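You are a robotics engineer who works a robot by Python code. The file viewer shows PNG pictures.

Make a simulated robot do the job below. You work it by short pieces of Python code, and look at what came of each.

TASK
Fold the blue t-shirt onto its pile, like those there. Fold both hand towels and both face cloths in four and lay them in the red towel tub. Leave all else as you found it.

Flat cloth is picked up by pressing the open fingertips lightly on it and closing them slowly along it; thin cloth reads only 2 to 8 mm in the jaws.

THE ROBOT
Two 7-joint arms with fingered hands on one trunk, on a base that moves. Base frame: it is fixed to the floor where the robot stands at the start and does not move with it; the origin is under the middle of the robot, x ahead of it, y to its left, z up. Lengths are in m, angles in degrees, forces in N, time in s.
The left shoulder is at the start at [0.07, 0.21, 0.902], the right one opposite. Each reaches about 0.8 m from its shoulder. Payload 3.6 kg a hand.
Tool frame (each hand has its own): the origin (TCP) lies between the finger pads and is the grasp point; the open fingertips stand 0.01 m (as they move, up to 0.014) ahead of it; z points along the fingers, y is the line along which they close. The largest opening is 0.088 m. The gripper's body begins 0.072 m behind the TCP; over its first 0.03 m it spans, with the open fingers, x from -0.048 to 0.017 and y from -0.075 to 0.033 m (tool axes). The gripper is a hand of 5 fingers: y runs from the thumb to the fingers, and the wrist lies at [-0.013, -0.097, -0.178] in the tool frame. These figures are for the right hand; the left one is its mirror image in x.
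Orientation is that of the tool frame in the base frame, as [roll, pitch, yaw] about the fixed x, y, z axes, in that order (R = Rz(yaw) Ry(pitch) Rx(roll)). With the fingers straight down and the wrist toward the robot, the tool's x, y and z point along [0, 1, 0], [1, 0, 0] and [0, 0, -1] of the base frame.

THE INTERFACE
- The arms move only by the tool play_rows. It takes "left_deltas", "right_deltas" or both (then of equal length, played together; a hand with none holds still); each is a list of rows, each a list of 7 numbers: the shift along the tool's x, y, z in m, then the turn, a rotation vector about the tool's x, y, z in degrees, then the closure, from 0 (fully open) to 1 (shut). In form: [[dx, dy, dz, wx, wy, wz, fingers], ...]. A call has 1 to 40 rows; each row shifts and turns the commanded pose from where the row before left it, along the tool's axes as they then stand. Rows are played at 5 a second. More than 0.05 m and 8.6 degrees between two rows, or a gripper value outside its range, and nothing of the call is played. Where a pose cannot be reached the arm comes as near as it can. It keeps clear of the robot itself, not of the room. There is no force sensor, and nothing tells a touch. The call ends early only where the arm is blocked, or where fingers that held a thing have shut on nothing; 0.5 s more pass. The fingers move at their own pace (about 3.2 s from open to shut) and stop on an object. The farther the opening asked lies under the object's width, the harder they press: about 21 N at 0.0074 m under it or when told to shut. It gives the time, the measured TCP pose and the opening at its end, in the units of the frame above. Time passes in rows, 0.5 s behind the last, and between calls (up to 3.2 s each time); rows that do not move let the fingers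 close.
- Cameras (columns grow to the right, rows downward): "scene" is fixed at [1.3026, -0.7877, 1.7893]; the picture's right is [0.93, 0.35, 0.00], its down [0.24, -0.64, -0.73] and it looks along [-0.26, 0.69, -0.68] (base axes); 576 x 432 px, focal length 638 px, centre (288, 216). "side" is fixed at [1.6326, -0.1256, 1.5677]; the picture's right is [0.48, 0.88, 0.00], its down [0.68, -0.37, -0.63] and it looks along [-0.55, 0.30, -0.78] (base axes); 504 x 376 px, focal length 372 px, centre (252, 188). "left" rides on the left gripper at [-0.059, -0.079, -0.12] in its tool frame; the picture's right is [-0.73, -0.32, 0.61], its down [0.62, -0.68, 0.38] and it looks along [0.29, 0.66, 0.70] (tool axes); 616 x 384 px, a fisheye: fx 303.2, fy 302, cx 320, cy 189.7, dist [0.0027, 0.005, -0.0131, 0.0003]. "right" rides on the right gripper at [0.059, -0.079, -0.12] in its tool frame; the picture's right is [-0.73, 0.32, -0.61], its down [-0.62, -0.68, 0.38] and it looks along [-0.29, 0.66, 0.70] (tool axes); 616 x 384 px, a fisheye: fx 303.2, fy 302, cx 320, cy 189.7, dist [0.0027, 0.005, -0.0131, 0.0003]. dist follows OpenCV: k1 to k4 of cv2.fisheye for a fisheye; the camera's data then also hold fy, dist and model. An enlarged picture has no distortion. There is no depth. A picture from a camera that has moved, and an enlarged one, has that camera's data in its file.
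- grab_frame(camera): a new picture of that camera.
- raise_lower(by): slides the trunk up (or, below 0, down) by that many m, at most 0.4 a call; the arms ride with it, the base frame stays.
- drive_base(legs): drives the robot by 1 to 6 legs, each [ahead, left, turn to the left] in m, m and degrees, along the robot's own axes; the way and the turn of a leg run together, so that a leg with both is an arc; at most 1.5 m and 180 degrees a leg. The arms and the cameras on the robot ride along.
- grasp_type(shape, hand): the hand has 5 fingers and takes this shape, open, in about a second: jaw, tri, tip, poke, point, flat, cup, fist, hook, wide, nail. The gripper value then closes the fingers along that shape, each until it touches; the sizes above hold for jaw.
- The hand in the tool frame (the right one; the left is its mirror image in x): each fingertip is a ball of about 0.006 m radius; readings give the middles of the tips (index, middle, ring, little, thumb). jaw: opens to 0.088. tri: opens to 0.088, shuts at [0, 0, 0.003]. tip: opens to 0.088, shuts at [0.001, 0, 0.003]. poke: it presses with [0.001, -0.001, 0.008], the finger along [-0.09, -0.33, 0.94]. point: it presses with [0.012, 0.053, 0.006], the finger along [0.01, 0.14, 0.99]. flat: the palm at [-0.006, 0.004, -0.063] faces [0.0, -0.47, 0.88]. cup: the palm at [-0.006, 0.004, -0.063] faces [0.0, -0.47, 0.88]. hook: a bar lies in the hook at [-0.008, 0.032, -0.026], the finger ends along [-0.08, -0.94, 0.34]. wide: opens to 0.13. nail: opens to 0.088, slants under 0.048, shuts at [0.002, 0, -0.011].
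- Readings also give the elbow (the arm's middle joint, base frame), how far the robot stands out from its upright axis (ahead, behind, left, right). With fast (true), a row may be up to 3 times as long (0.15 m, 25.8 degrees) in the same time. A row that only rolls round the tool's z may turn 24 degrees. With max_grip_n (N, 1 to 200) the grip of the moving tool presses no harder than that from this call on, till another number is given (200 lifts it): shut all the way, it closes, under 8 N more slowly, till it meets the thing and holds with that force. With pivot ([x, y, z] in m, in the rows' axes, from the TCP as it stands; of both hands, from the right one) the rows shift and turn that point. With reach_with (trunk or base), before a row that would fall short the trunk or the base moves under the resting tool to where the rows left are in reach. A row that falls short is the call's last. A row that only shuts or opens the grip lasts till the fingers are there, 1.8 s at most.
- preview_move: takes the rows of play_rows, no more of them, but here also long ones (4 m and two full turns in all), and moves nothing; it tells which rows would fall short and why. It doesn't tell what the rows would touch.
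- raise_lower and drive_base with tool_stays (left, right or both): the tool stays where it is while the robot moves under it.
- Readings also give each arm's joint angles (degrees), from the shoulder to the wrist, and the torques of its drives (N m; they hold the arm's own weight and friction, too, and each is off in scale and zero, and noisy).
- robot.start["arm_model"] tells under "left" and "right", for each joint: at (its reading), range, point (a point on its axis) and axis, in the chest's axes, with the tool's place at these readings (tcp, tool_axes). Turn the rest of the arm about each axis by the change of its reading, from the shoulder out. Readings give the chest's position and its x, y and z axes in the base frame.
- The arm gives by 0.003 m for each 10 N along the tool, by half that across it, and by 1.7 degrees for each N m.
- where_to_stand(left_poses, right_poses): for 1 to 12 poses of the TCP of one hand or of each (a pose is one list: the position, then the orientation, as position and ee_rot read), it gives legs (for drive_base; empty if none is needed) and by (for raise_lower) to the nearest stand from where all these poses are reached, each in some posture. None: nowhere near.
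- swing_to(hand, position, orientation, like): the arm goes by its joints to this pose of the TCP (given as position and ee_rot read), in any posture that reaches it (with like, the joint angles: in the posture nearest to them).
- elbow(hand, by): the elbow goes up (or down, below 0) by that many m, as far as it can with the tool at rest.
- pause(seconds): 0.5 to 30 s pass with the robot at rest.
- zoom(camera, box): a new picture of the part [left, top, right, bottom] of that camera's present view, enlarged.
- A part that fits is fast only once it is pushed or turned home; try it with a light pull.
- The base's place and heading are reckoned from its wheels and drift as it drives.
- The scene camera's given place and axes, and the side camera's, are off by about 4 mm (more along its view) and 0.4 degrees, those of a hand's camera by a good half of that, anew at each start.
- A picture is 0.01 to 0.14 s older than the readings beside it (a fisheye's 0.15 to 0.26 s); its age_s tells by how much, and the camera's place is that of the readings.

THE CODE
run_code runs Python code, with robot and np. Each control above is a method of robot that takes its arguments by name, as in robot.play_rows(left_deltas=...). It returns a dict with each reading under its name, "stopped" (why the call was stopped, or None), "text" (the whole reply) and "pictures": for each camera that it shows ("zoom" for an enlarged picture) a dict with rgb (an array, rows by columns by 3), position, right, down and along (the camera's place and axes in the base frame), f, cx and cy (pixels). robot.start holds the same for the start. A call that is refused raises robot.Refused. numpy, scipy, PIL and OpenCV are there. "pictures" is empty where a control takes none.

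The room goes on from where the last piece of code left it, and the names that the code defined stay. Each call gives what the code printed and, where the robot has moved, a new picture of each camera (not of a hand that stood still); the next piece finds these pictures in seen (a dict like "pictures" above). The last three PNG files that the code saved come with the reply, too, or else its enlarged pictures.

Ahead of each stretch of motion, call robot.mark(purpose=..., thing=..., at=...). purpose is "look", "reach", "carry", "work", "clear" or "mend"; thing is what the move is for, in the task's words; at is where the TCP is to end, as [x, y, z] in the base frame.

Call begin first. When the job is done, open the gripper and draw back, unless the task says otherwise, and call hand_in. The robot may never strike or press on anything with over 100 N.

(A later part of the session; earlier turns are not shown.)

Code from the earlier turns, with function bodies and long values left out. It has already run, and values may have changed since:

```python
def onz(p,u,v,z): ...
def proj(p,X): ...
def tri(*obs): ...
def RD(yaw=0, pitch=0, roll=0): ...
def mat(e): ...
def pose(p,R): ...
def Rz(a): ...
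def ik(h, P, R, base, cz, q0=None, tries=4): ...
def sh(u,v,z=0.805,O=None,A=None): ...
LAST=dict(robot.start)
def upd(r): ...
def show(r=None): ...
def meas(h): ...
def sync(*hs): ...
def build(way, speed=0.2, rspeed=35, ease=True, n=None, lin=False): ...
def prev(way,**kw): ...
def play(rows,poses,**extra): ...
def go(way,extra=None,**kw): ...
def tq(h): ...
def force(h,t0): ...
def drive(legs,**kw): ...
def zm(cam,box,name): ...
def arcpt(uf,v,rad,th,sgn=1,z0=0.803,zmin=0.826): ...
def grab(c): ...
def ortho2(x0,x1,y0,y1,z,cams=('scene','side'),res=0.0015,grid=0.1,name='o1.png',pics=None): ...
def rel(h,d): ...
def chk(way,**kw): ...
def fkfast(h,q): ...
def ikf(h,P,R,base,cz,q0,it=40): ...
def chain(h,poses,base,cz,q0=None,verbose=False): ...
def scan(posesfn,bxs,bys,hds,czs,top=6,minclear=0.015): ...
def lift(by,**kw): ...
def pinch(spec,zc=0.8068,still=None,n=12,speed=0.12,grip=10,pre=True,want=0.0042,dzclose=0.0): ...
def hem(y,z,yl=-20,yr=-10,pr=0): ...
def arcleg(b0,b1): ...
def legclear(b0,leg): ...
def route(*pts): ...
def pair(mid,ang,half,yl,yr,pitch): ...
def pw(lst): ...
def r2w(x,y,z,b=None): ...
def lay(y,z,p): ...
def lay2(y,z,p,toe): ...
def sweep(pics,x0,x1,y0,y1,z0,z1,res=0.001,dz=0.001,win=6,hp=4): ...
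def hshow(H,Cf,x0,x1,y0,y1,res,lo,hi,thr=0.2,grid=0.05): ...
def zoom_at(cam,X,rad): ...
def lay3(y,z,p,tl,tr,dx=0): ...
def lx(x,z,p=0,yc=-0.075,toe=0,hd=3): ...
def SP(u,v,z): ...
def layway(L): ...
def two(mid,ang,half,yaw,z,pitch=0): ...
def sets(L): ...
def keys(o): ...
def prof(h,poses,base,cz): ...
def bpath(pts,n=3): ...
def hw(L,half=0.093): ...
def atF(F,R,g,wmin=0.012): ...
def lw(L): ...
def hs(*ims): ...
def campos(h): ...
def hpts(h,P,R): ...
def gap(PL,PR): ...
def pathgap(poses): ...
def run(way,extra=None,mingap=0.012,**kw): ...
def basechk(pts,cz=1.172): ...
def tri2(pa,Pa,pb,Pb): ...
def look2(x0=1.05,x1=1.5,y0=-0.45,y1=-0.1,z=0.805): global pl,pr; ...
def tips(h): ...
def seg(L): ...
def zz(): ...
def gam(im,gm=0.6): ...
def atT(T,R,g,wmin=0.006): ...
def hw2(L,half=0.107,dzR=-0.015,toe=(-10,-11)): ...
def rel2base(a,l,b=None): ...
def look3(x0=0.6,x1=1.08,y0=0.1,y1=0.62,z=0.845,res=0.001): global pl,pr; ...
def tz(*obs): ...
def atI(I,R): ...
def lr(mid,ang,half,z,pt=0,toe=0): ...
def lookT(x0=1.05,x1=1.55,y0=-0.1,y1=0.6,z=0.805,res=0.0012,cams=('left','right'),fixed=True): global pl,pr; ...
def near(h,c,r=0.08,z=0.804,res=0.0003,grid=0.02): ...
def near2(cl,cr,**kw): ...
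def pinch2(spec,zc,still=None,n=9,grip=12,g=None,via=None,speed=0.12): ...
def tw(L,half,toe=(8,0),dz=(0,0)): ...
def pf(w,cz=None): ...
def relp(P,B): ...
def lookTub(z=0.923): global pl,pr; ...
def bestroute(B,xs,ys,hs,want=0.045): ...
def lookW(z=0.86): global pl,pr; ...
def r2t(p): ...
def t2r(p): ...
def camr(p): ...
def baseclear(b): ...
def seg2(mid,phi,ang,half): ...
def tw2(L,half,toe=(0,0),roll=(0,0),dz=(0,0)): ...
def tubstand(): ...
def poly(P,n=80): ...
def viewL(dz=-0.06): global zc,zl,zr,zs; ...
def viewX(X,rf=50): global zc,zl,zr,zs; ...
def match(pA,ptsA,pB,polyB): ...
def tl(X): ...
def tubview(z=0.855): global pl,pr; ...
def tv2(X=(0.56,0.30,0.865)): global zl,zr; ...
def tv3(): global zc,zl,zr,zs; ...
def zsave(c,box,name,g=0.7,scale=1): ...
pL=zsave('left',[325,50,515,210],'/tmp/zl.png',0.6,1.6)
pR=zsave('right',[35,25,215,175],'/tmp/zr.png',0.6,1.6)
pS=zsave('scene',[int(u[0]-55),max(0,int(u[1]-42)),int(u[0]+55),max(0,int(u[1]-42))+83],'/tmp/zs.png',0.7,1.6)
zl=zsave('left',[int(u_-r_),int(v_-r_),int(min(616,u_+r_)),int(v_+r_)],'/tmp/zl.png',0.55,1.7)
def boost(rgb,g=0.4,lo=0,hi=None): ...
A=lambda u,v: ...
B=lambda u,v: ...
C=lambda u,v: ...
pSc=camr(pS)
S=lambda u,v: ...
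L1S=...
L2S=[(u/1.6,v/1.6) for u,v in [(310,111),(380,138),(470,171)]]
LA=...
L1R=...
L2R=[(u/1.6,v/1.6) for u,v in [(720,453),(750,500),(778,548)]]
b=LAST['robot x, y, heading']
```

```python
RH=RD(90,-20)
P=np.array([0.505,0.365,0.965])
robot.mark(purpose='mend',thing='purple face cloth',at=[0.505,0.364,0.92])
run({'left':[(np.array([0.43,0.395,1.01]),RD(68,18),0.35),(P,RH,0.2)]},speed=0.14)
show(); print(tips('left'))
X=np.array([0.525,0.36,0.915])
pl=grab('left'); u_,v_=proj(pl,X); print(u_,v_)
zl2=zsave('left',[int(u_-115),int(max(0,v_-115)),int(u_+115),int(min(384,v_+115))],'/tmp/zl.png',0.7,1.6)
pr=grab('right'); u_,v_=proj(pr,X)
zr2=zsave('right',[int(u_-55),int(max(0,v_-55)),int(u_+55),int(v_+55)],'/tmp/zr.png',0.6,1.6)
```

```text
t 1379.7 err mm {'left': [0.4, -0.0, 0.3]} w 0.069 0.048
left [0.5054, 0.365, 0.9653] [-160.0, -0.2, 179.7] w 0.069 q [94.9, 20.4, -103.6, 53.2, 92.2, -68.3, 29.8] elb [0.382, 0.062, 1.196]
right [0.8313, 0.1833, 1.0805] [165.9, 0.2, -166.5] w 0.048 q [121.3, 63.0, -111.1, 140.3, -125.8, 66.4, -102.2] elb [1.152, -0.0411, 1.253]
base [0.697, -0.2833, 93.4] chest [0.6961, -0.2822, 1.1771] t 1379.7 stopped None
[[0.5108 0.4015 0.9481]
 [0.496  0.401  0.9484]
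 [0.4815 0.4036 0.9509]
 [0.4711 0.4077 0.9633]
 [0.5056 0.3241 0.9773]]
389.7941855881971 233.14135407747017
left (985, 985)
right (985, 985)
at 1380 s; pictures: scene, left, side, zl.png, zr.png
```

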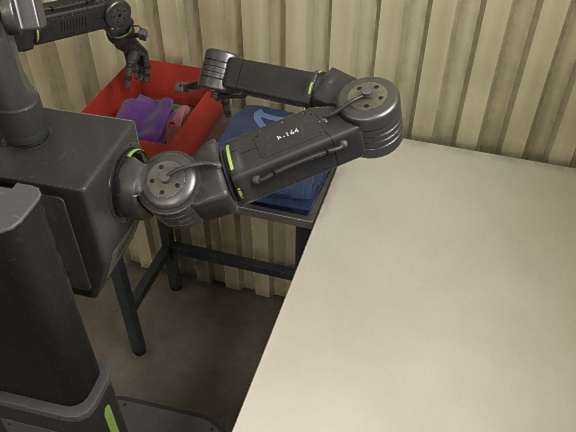

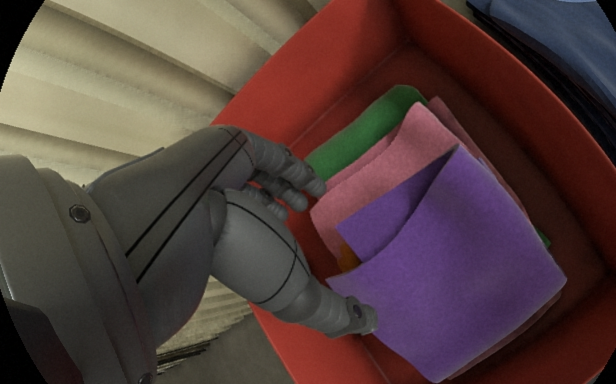

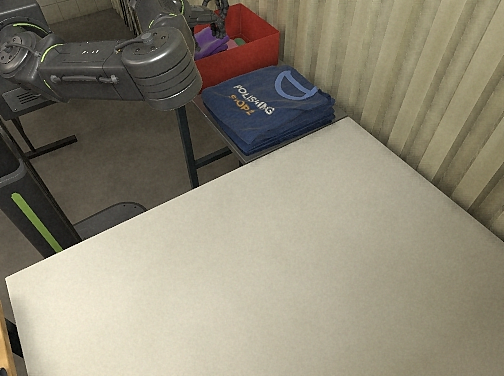

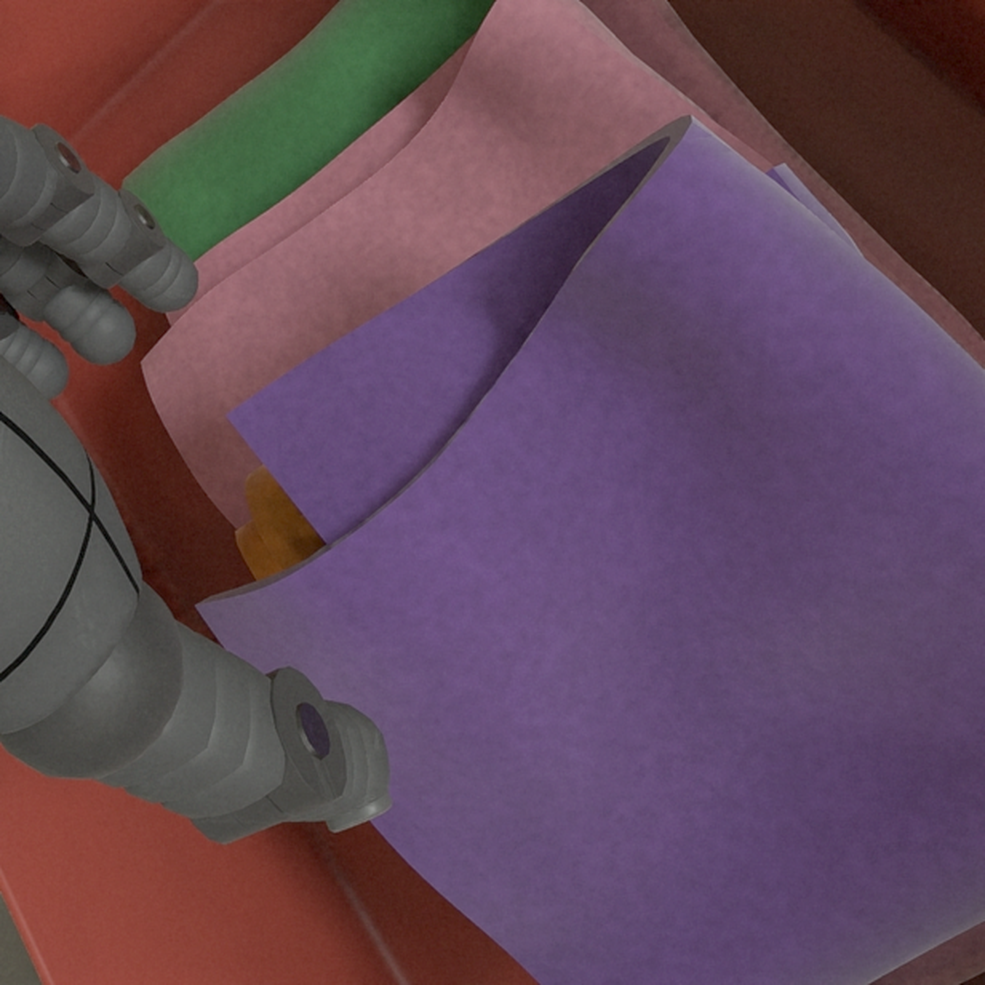

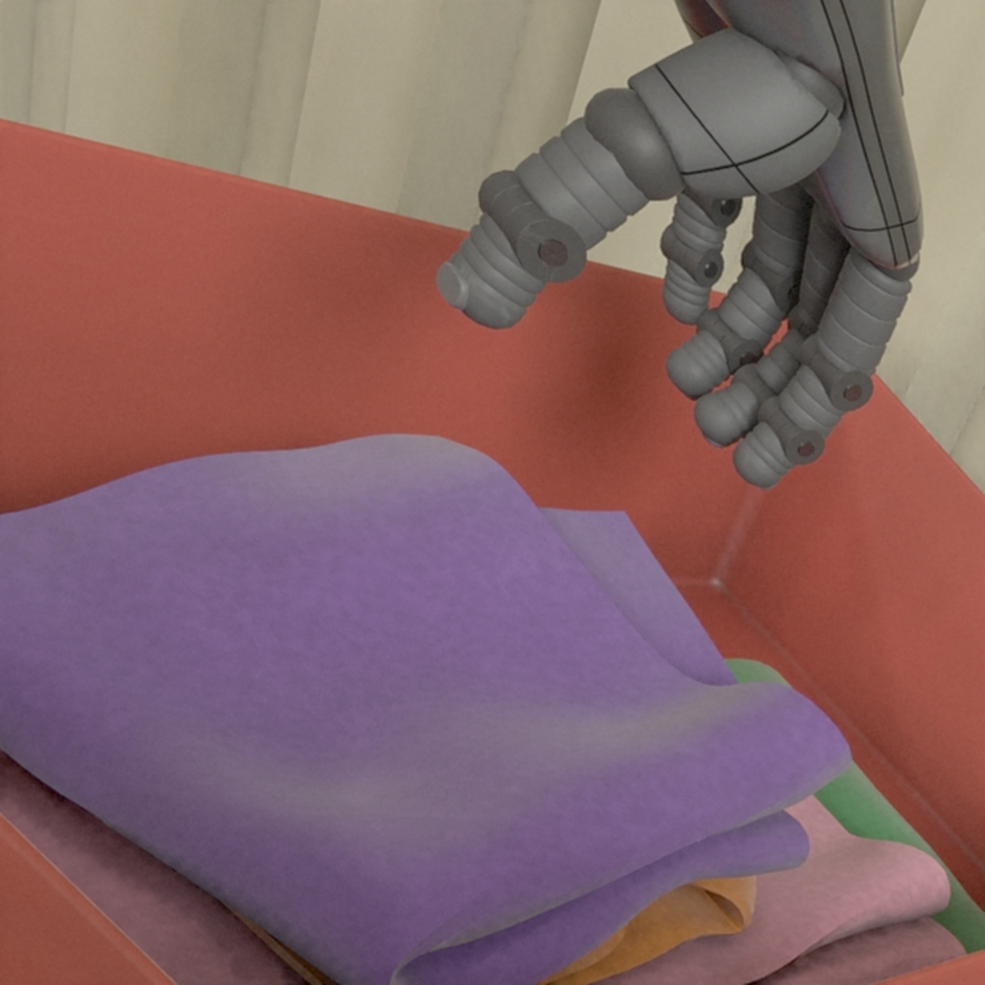

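```python
T_=lambda u,v:(zl2,u/1.6,v/1.6); R_=lambda u,v:(zr2,u/1.6,v/1.6)
for n,obs in {'c1':[A(153,707),B(147,832),T_(195,605)],'c2':[A(89,627),T_(227,413),R_(626,512)],'tube':[A(168,352),T_(691,116),R_(850,757)],'tube2':[T_(783,164),R_(807,838)]}.items():
    X,e=tri(*obs); print(n,np.round(X,3),e)
E1=[(u/1.6,v/1.6) for u,v in [(195,605),(260,585),(328,549),(400,498),(450,443),(500,378),(550,310),(600,238),(650,175),(691,120)]]
print('layer1 far edge')
match(pL,[(u/1.6,v/1.6) for u,v in [(157,650),(162,580),(176,543),(203,498),(197,465),(188,435),(175,400),(168,370)]],zl2,E1)
E2=[(u/1.6,v/1.6) for u,v in [(227,413),(350,333),(470,258),(570,193),(650,135)]]
print('layer2 far edge')
match(pL,[(u/1.6,v/1.6) for u,v in [(110,592),(130,560),(150,525),(168,492),(180,455)]],zl2,E2)
print('c2 left edge', np.round(onz(zl2,328/1.6,545/1.6,0.922),3))
print('orange', np.round(onz(zl2,255/1.6,470/1.6,0.88),3), np.round(onz(zl2,235/1.6,535/1.6,0.875),3))
```

```text
c1 [0.465 0.36  0.906] [0.0017, 0.0006, 0.0013]
c2 [0.496 0.385 0.916] [0.0016, 0.0019, 0.0016]
tube [0.594 0.371 0.929] [0.001, 0.0017, 0.0017]
tube2 [0.601 0.361 0.906] [0.0016, 0.0016]
layer1 far edge
(98.125, 406.25) [0.48  0.357 0.912] [0.0001, 0.0001] [158. 367.]
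(101.25, 362.5) [0.496 0.354 0.92 ] [0.0, 0.0] [194. 349.]
(110.0, 339.375) [0.511 0.353 0.919] [0.0001, 0.0001] [235. 322.]
(126.875, 311.25) [0.547 0.363 0.906] [0.0, 0.0] [323. 222.]
(123.125, 290.625) [0.562 0.367 0.908] [0.0, 0.0] [354. 180.]
(117.5, 271.875) [0.572 0.37  0.913] [0.0001, 0.0001] [375. 149.]
(109.375, 250.0) [0.579 0.37  0.922] [0.0, 0.0] [393. 125.]
(105.0, 231.25) [0.59  0.372 0.926] [0.0, 0.0] [423.  87.]
layer2 far edge
(68.75, 370.0) [0.515 0.386 0.91 ] [0.0001, 0.0001] [193. 225.]
(81.25, 350.0) [0.531 0.385 0.907] [0.0, 0.0] [236. 198.]
(93.75, 328.125) [0.547 0.384 0.905] [0.0, 0.0] [281. 169.]
(105.0, 307.5) [0.564 0.383 0.903] [0.0, 0.0] [328. 139.]
(112.5, 284.375) [0.579 0.381 0.904] [0.0001, 0.0001] [372. 109.]
c2 left edge [0.501 0.354 0.922]
orange [0.482 0.382 0.88 ] [0.467 0.373 0.875]
at 1380 s; pictures: none, as the robot has not moved
```

```python
robot.mark(purpose='mend',thing='purple face cloth',at=[0.541,0.386,0.907])
T0=tq('left')
P1=atT((0.507,0.329,0.928),RH,0.2); P2=atT((0.541,0.355,0.915),RH,0.38)
print(P1,P2)
run({'left':[(P1,RH,0.2)]},n=5)
print('force',force('left',T0))
run({'left':[(P2,RH,0.38)]},n=7,ease=False)
show(); print(tips('left'))
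def look2(X,rl=115,rr=55,gl=0.7):
    global zl2,zr2
    pl=grab('left'); u_,v_=proj(pl,X); u_=np.clip(u_,rl,616-rl); v_=np.clip(v_,rl,384-rl)
    zl2=zsave('left',[int(u_-rl),int(v_-rl),int(u_+rl),int(v_+rl)],'/tmp/zl.png',gl,1.6)
    pr=grab('right'); u_,v_=proj(pr,X); u_=np.clip(u_,rr,616-rr); v_=np.clip(v_,rr,384-rr)
    zr2=zsave('right',[int(u_-rr),int(v_-rr),int(u_+rr),int(v_+rr)],'/tmp/zr.png',0.6,1.6)
look2(np.array([0.535,0.36,0.91]),rl=140)
```

```text
[0.507  0.3687 0.9167] [0.541  0.3873 0.9064]
t 1381.4 err mm {'left': [0.6, 0.5, -0.1]} w 0.069 0.048
force [-0.2 -0.5  0.1]
t 1383.7 err mm {'left': [0.9, 0.4, -0.0]} w 0.0546 0.048
left [0.5419, 0.3877, 0.9064] [-160.0, -0.2, 179.7] w 0.0546 q [87.5, 7.8, -103.8, 34.1, 93.3, -64.3, 23.9] elb [0.448, 0.076, 1.154]
right [0.8316, 0.1833, 1.0804] [165.9, 0.2, -166.5] w 0.048 q [121.8, 63.0, -110.9, 140.2, -125.0, 66.6, -102.6] elb [1.152, -0.042, 1.251]
base [0.697, -0.2833, 93.4] chest [0.6965, -0.282, 1.1738] t 1383.7 stopped None
[[0.5474 0.418  0.8923]
 [0.5315 0.4189 0.8924]
 [0.5189 0.4198 0.8949]
 [0.5074 0.4237 0.9042]
 [0.5417 0.3551 0.9148]]
left (985, 985)
right (985, 985)
at 1384 s; pictures: scene, left, side, zl.png, zr.png
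```

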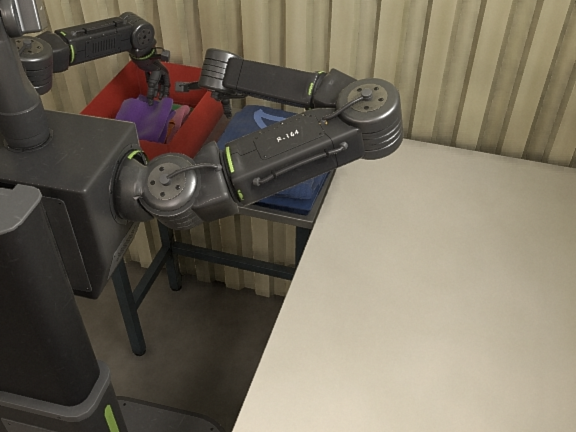

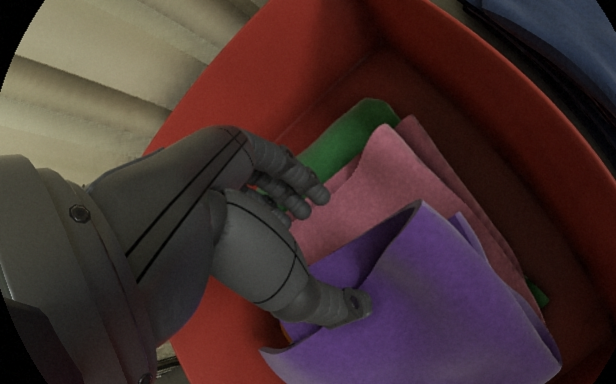

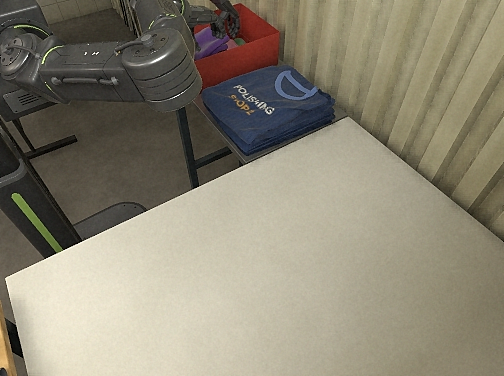

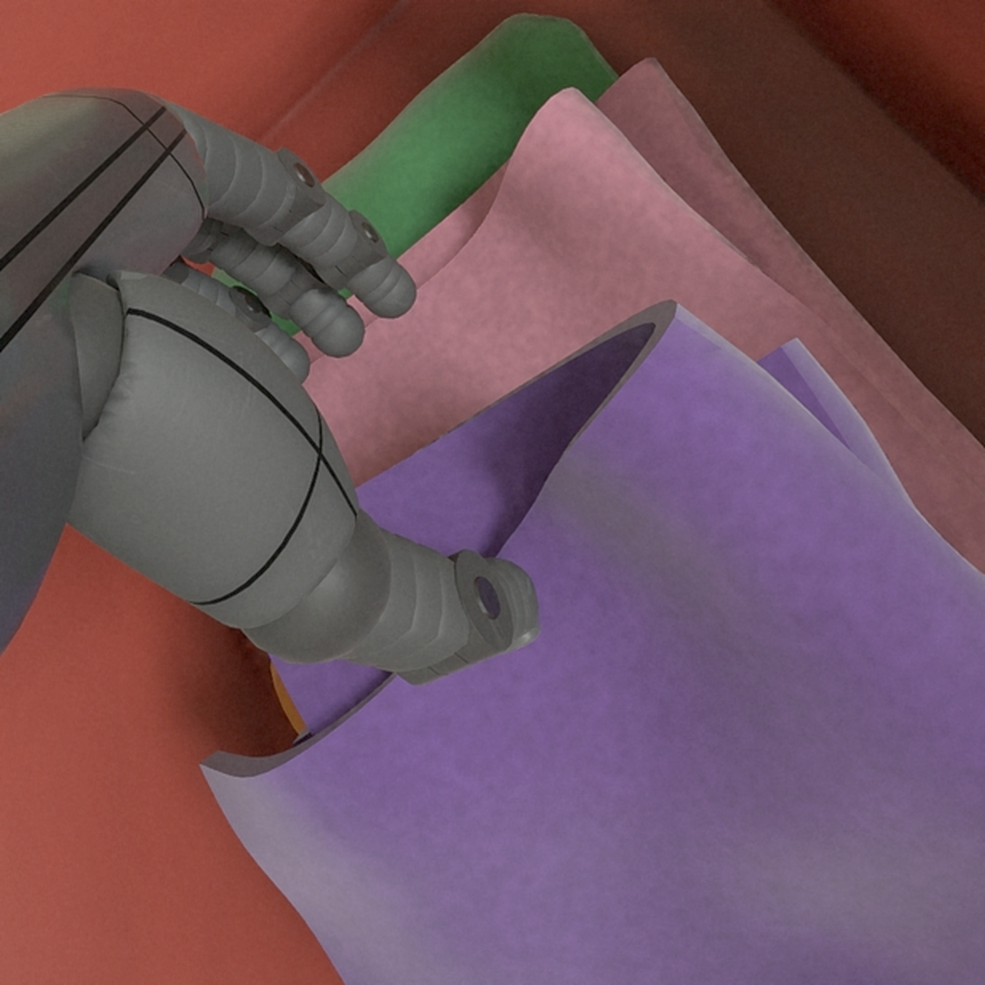

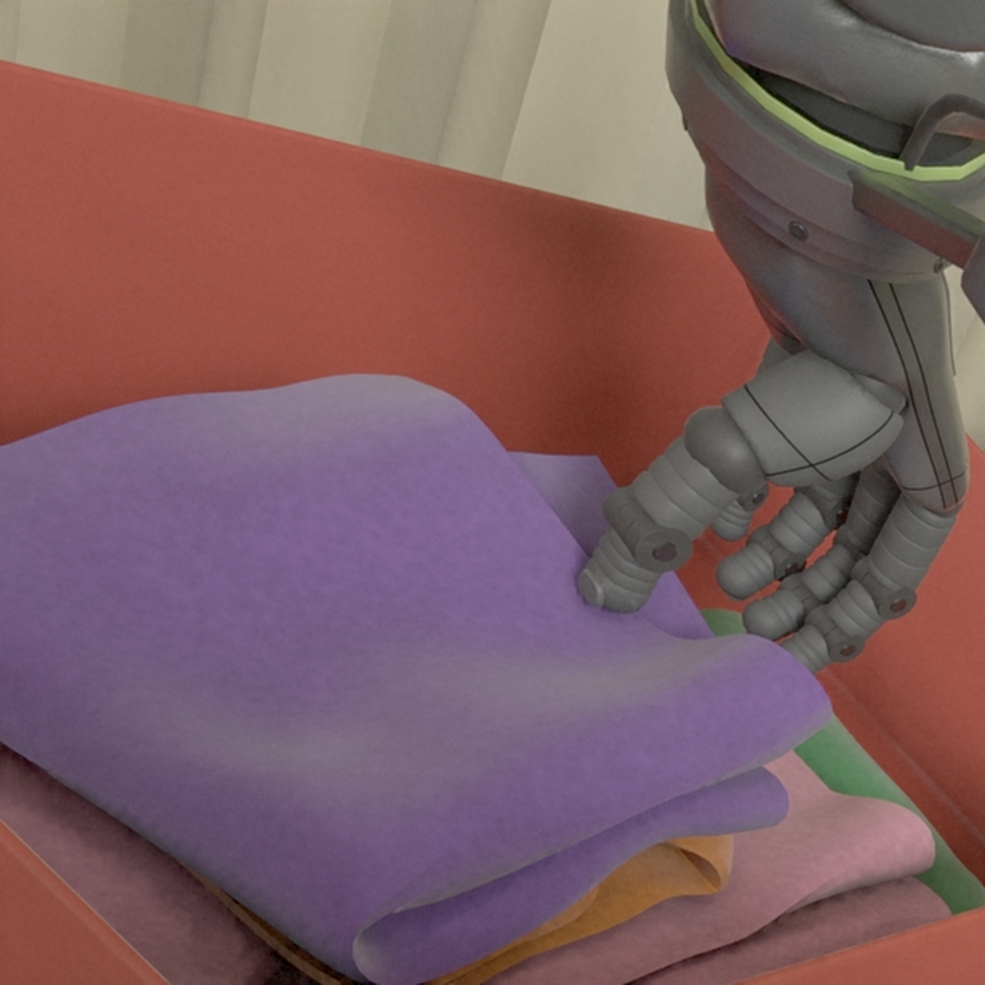

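```python
RH2=RD(90,-12)
P0=atT((0.515,0.337,0.937),RD(90,-15),0.2)
P1=atT((0.505,0.331,0.912),RH2,0.2); P2=atT((0.540,0.356,0.901),RH2,0.36)
robot.mark(purpose='mend',thing='purple face cloth',at=[float(x) for x in P2])
run({'left':[(P0,RD(90,-15),0.2),(P1,RH2,0.2)]},speed=0.08)
print(tips('left'))
run({'left':[(P2,RH2,0.36)]},n=7,ease=False)
show(); print(tips('left'))
look2(np.array([0.535,0.36,0.905]),rl=140)
```

```text
t 1385.8 err mm {'left': [0.0, -0.5, 0.2]} w 0.0706 0.048
[[0.5101 0.4102 0.8939]
 [0.495  0.4108 0.8949]
 [0.4803 0.4118 0.8983]
 [0.4705 0.4152 0.9106]
 [0.5056 0.3295 0.9121]]
t 1387.5 err mm {'left': [0.6, -0.5, -0.1]} w 0.0573 0.048
left [0.5406, 0.3895, 0.8967] [-167.9, -0.1, 180.0] w 0.0573 q [87.9, 15.2, -106.2, 50.2, 84.0, -54.8, 37.0] elb [0.4091, 0.0689, 1.159]
right [0.8316, 0.1834, 1.0804] [165.9, 0.2, -166.5] w 0.048 q [121.1, 63.0, -111.3, 140.3, -126.1, 66.4, -102.1] elb [1.152, -0.041, 1.254]
base [0.697, -0.2833, 93.4] chest [0.6965, -0.282, 1.1784] t 1387.5 stopped None
[[0.5454 0.4226 0.8866]
 [0.5309 0.423  0.8869]
 [0.5176 0.4228 0.89  ]
 [0.5041 0.4263 0.8998]
 [0.5408 0.3547 0.901 ]]
left (985, 985)
right (985, 985)
at 1388 s; pictures: scene, left, side, zl.png, zr.png
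```

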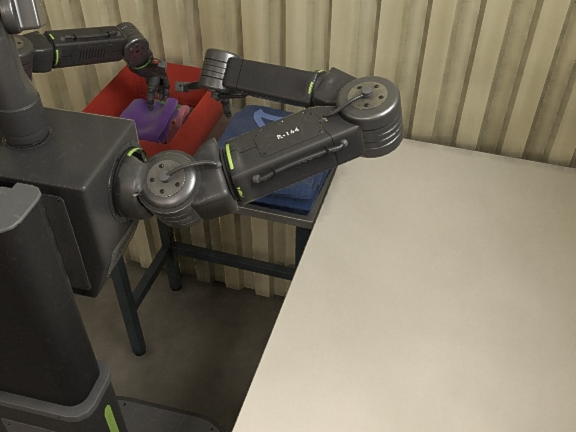

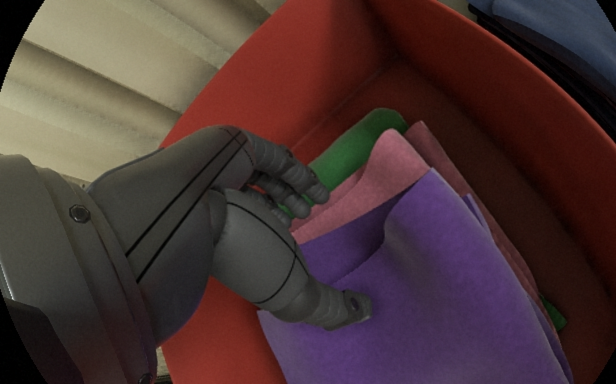

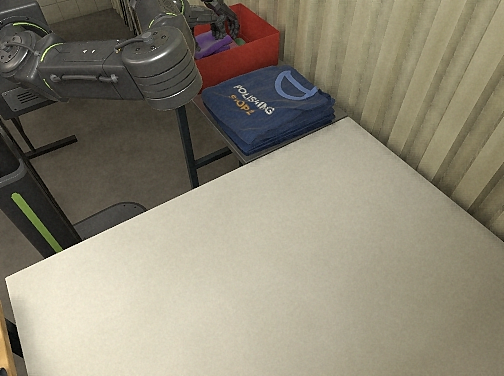

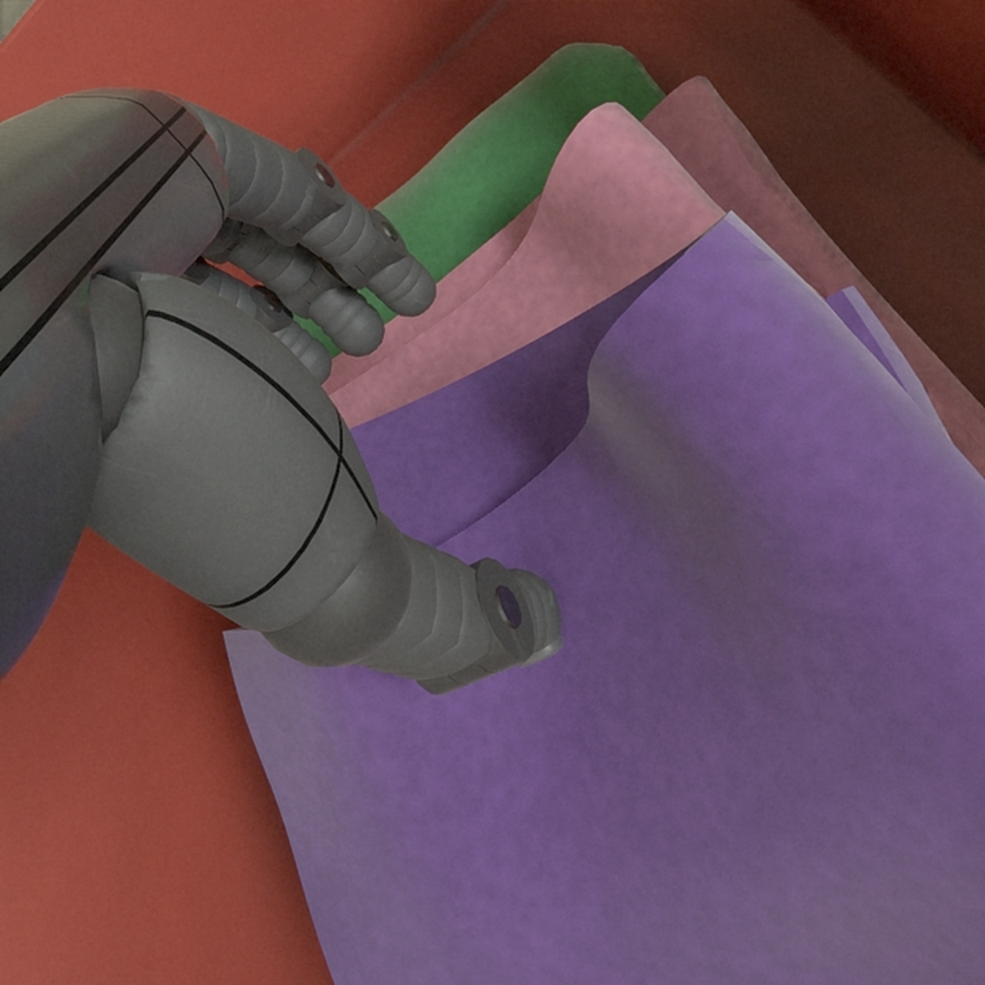

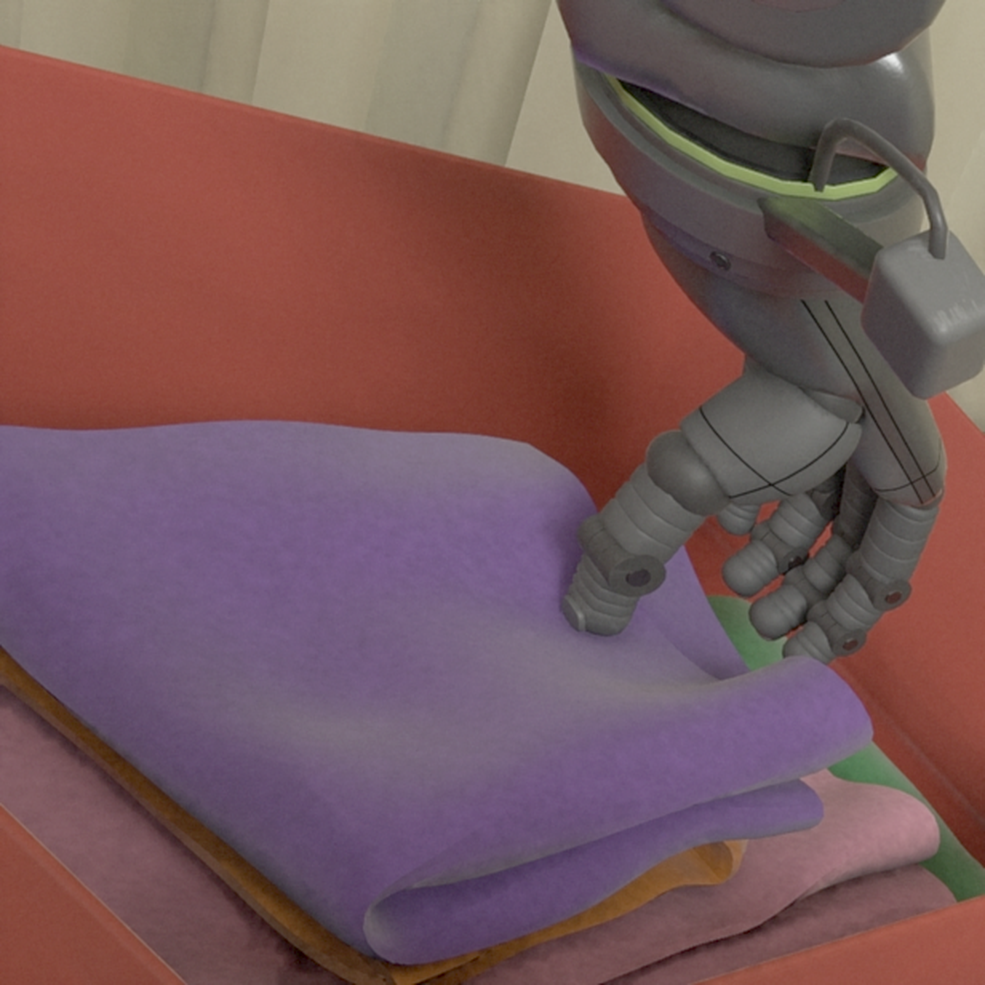

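```python
T_=lambda u,v:(zl2,u/1.6,v/1.6); R_=lambda u,v:(zr2,u/1.6,v/1.6)
for n,obs in {'tube':[T_(731,211),R_(871,735)],'tube2':[T_(853,287),R_(822,815)],'c1?':[T_(223,632),R_(530,443)]}.items():
    X,e=tri(*obs); print(n,np.round(X,3),e)
for z in (0.905,0.915,0.925): print('c1',z,np.round(onz(zl2,223/1.6,632/1.6,z),3))
print('L1',[np.round(onz(zl2,u/1.6,v/1.6,0.899),3) for u,v in [(440,543),(500,505),(560,455)]])
print('L2',[np.round(onz(zl2,u/1.6,v/1.6,0.899),3) for u,v in [(355,427),(450,383),(560,325)]])
match(zl2,[(u/1.6,v/1.6) for u,v in [(355,427),(400,406),(450,383),(520,347)]],zr2,[(u/1.6,v/1.6) for u,v in [(660,500),(683,547),(710,603),(748,672)]])
ps=grab('scene'); u=np.array(proj(camr(ps),np.array([0.55,0.37,0.91])))
pS2=zsave('scene',[int(u[0]-40),int(u[1]-30),int(u[0]+40),int(u[1]+30)],'/tmp/zs.png',0.7,1.6)
```

```text
tube [0.603 0.378 0.923] [0.0017, 0.0017]
tube2 [0.61  0.366 0.901] [0.0017, 0.0017]
c1? [0.477 0.384 0.898] [0.0017, 0.0017]
c1 0.905 [0.486 0.381 0.905]
c1 0.915 [0.495 0.378 0.915]
c1 0.925 [0.504 0.374 0.925]
L1 [array([0.533, 0.372, 0.899]), array([0.546, 0.372, 0.899]), array([0.56 , 0.373, 0.899])]
L2 [array([0.528, 0.4  , 0.899]), array([0.549, 0.395, 0.899]), array([0.572, 0.391, 0.899])]
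(221.875, 266.875) [0.522 0.405 0.889] [0.0, 0.0] [443. 375.]
(250.0, 253.75) [0.533 0.403 0.887] [0.0, 0.0] [454. 395.]
(281.25, 239.375) [0.544 0.401 0.885] [0.0001, 0.0001] [466. 416.]
(325.0, 216.875) [0.56  0.39  0.897] [0.0048, 0.0048] [468. 420.]
scene (921, 691)
at 1388 s; pictures: zs.png
```

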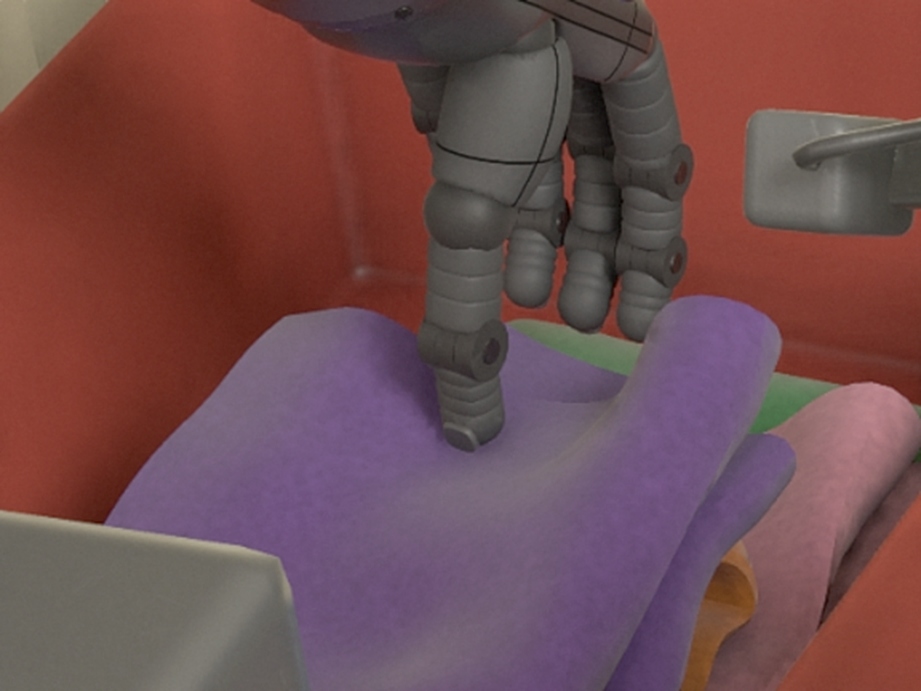

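```python
robot.mark(purpose='mend',thing='purple face cloth',at=[0.495,0.385,0.955])
run({'left':[(np.array([0.538,0.39,0.93]),RH2,0.38),(np.array([0.50,0.385,0.958]),RD(90,-15),0.42)]},speed=0.10)
show(); print(tips('left'))
look2(np.array([0.525,0.365,0.905]),rl=125)
ps=grab('scene'); u=np.array(proj(camr(ps),np.array([0.55,0.37,0.91])))
pS2=zsave('scene',[int(u[0]-40),int(u[1]-30),int(u[0]+40),int(u[1]+30)],'/tmp/zs.png',0.7,1.6)
```

```text
t 1389.6 err mm {'left': [0.3, -0.4, 0.3]} w 0.0519 0.048
left [0.5003, 0.3846, 0.9583] [-165.2, 0.1, 179.9] w 0.0519 q [94.3, 20.5, -104.7, 52.3, 90.3, -62.3, 30.3] elb [0.382, 0.062, 1.191]
right [0.8313, 0.1833, 1.0804] [165.9, 0.2, -166.5] w 0.048 q [122.0, 62.9, -111.7, 140.2, -125.6, 66.2, -102.1] elb [1.152, -0.041, 1.254]
base [0.697, -0.2833, 93.4] chest [0.6961, -0.2821, 1.1763] t 1389.6 stopped None
[[0.5053 0.4146 0.9465]
 [0.4916 0.4143 0.9473]
 [0.4779 0.4158 0.9506]
 [0.4652 0.4206 0.9596]
 [0.5    0.3523 0.9641]]
left (985, 985)
right (985, 985)
scene (921, 691)
at 1390 s; pictures: scene, left, side, zl.png, zr.png, zs.png
```

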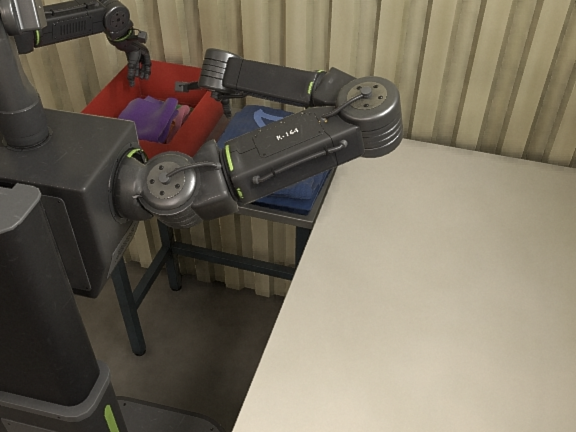

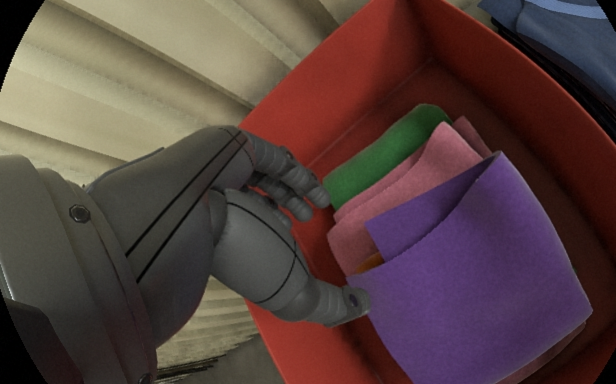

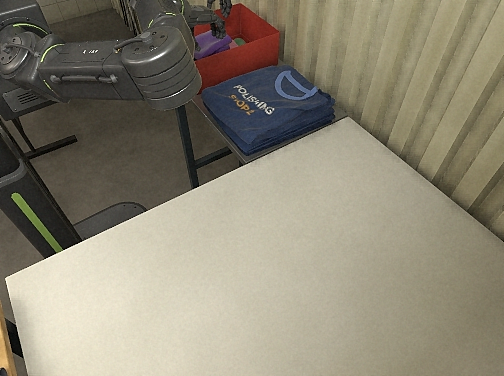

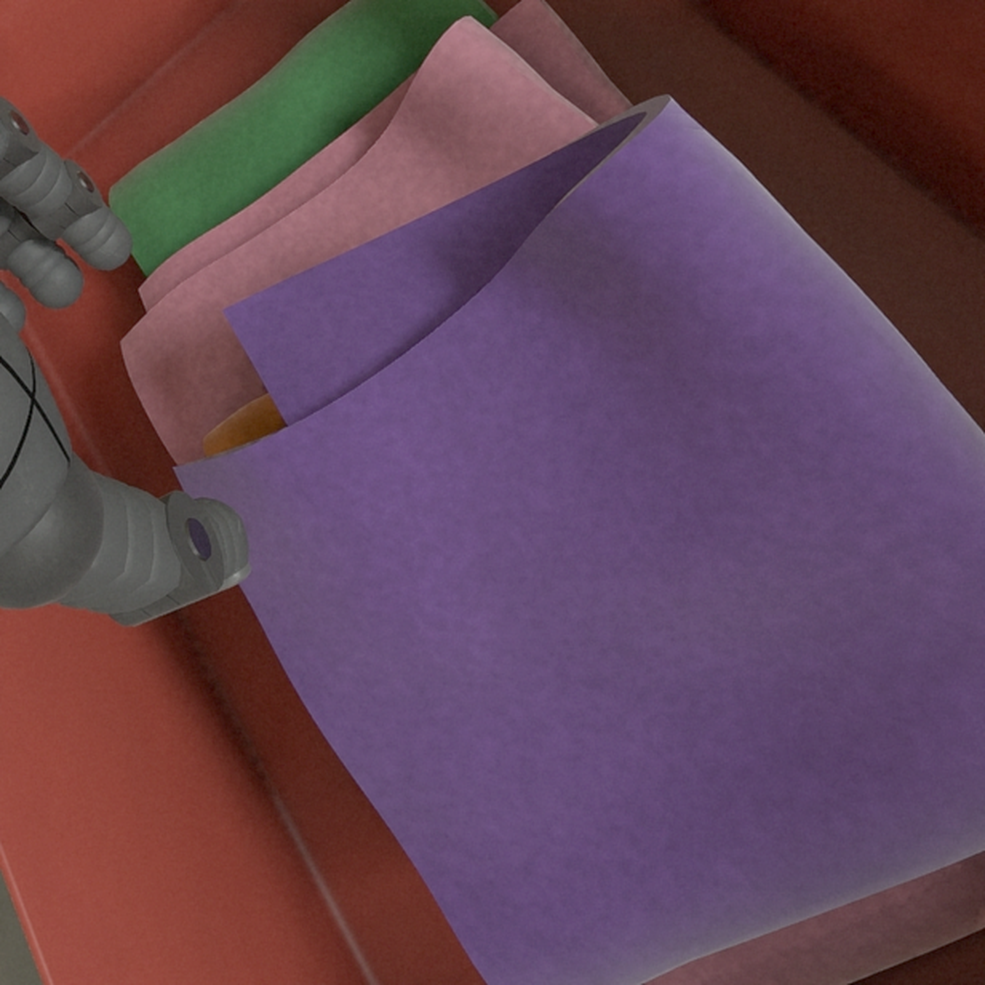

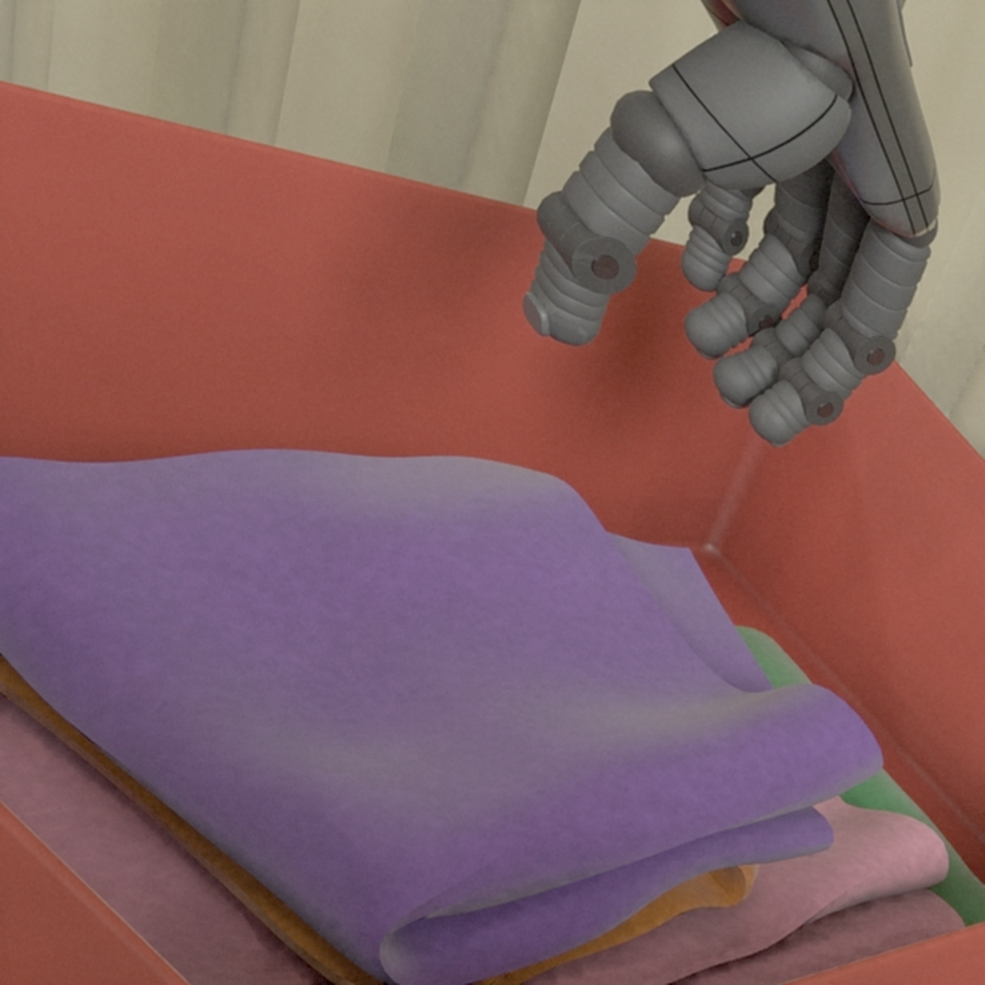

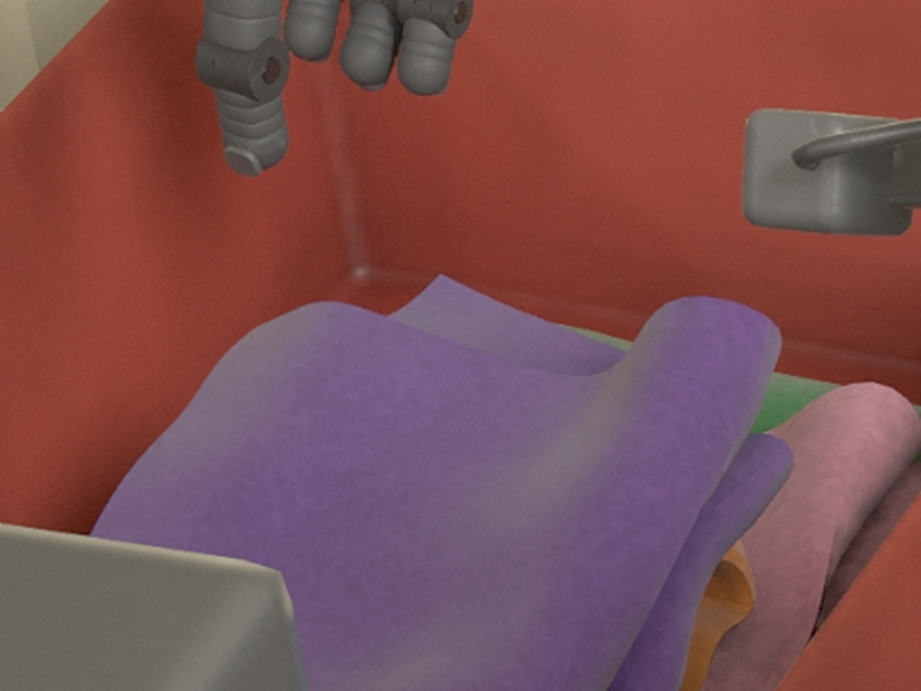

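```python
T_=lambda u,v:(zl2,u/1.6,v/1.6); R_=lambda u,v:(zr2,u/1.6,v/1.6)
for n,obs in {'tube':[T_(668,96),R_(882,757)],'c2':[T_(223,310),R_(690,548)],'L2xL1':[T_(287,425),R_(606,531)]}.items():
    X,e=tri(*obs); print(n,np.round(X,3),e)
for z in (0.895,0.905,0.915): print('c1',z,np.round(onz(zl2,174/1.6,467/1.6,z),3))
E1R=[(u/1.6,v/1.6) for u,v in [(530,470),(565,482),(585,505),(606,531),(650,600),(700,665),(745,689),(775,688),(810,685),(850,705),(882,757)]]
match(zl2,[(u/1.6,v/1.6) for u,v in [(230,452),(260,438),(287,425),(330,400),(380,370),(430,333),(480,293),(520,250)]],zr2,E1R)
print('left edge',[np.round(onz(zl2,u/1.6,v/1.6,0.897),3) for u,v in [(245,590),(310,710),(400,845),(487,983)]])
print('orange',[np.round(onz(zl2,u/1.6,v/1.6,0.88),3) for u,v in [(205,440),(268,395)]])
```

```text
tube [0.603 0.376 0.926] [0.0007, 0.0007]
c2 [0.508 0.401 0.905] [0.0007, 0.0007]
L2xL1 [0.509 0.37  0.912] [0.001, 0.001]
c1 0.895 [0.472 0.38  0.895]
c1 0.905 [0.477 0.378 0.905]
c1 0.915 [0.481 0.376 0.915]
(143.75, 282.5) [0.493 0.372 0.912] [0.0002, 0.0002] [353. 301.]
(162.5, 273.75) [0.502 0.37  0.913] [0.0, 0.0] [365. 315.]
(179.375, 265.625) [0.509 0.369 0.913] [0.0, 0.0] [374. 327.]
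(206.25, 250.0) [0.519 0.369 0.911] [0.0001, 0.0001] [390. 350.]
(237.5, 231.25) [0.531 0.368 0.909] [0.0002, 0.0002] [407. 376.]
(268.75, 208.125) [0.544 0.369 0.906] [0.0, 0.0] [429. 404.]
(300.0, 183.125) [0.557 0.37  0.908] [0.0002, 0.0002] [452. 423.]
(325.0, 156.25) [0.568 0.371 0.915] [0.0002, 0.0002] [478. 430.]
left edge [array([0.473, 0.347, 0.897]), array([0.473, 0.32 , 0.897]), array([0.475, 0.291, 0.897]), array([0.477, 0.267, 0.897])]
orange [array([0.478, 0.384, 0.88 ]), array([0.499, 0.384, 0.88 ])]
at 1390 s; pictures: none, as the robot has not moved
```

```python
RH=RD(90,-21)
Pa=atF((0.4925,0.393,0.899),RH,0.42); Pb=atF((0.4925,0.360,0.901),RH,0.6); Pc=atF((0.4925,0.359,0.905),RH,1.0,wmin=0.005)
print(Pa,Pb,Pc)
robot.mark(purpose='mend',thing='purple face cloth',at=[float(x) for x in Pc])
run({'left':[(Pa+[0,0.004,0.018],RH,0.42),(Pa,RH,0.42),(Pb,RH,0.6)]},speed=0.06)
print(tips('left'))
look2(np.array([0.51,0.365,0.905]),rl=110)
```

```text
[0.4925 0.3646 0.9131] [0.4925 0.339  0.9123] [0.4925 0.3521 0.9108]
t 1392.6 err mm {'left': [0.0, -0.3, -0.3]} w 0.0359 0.048
[[0.498  0.359  0.9008]
 [0.4827 0.3598 0.9   ]
 [0.4698 0.3607 0.9036]
 [0.4561 0.3662 0.9126]
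 [0.4925 0.3156 0.9187]]
left (985, 985)
right (985, 985)
at 1393 s; pictures: scene, left, side, zl.png, zr.png
```

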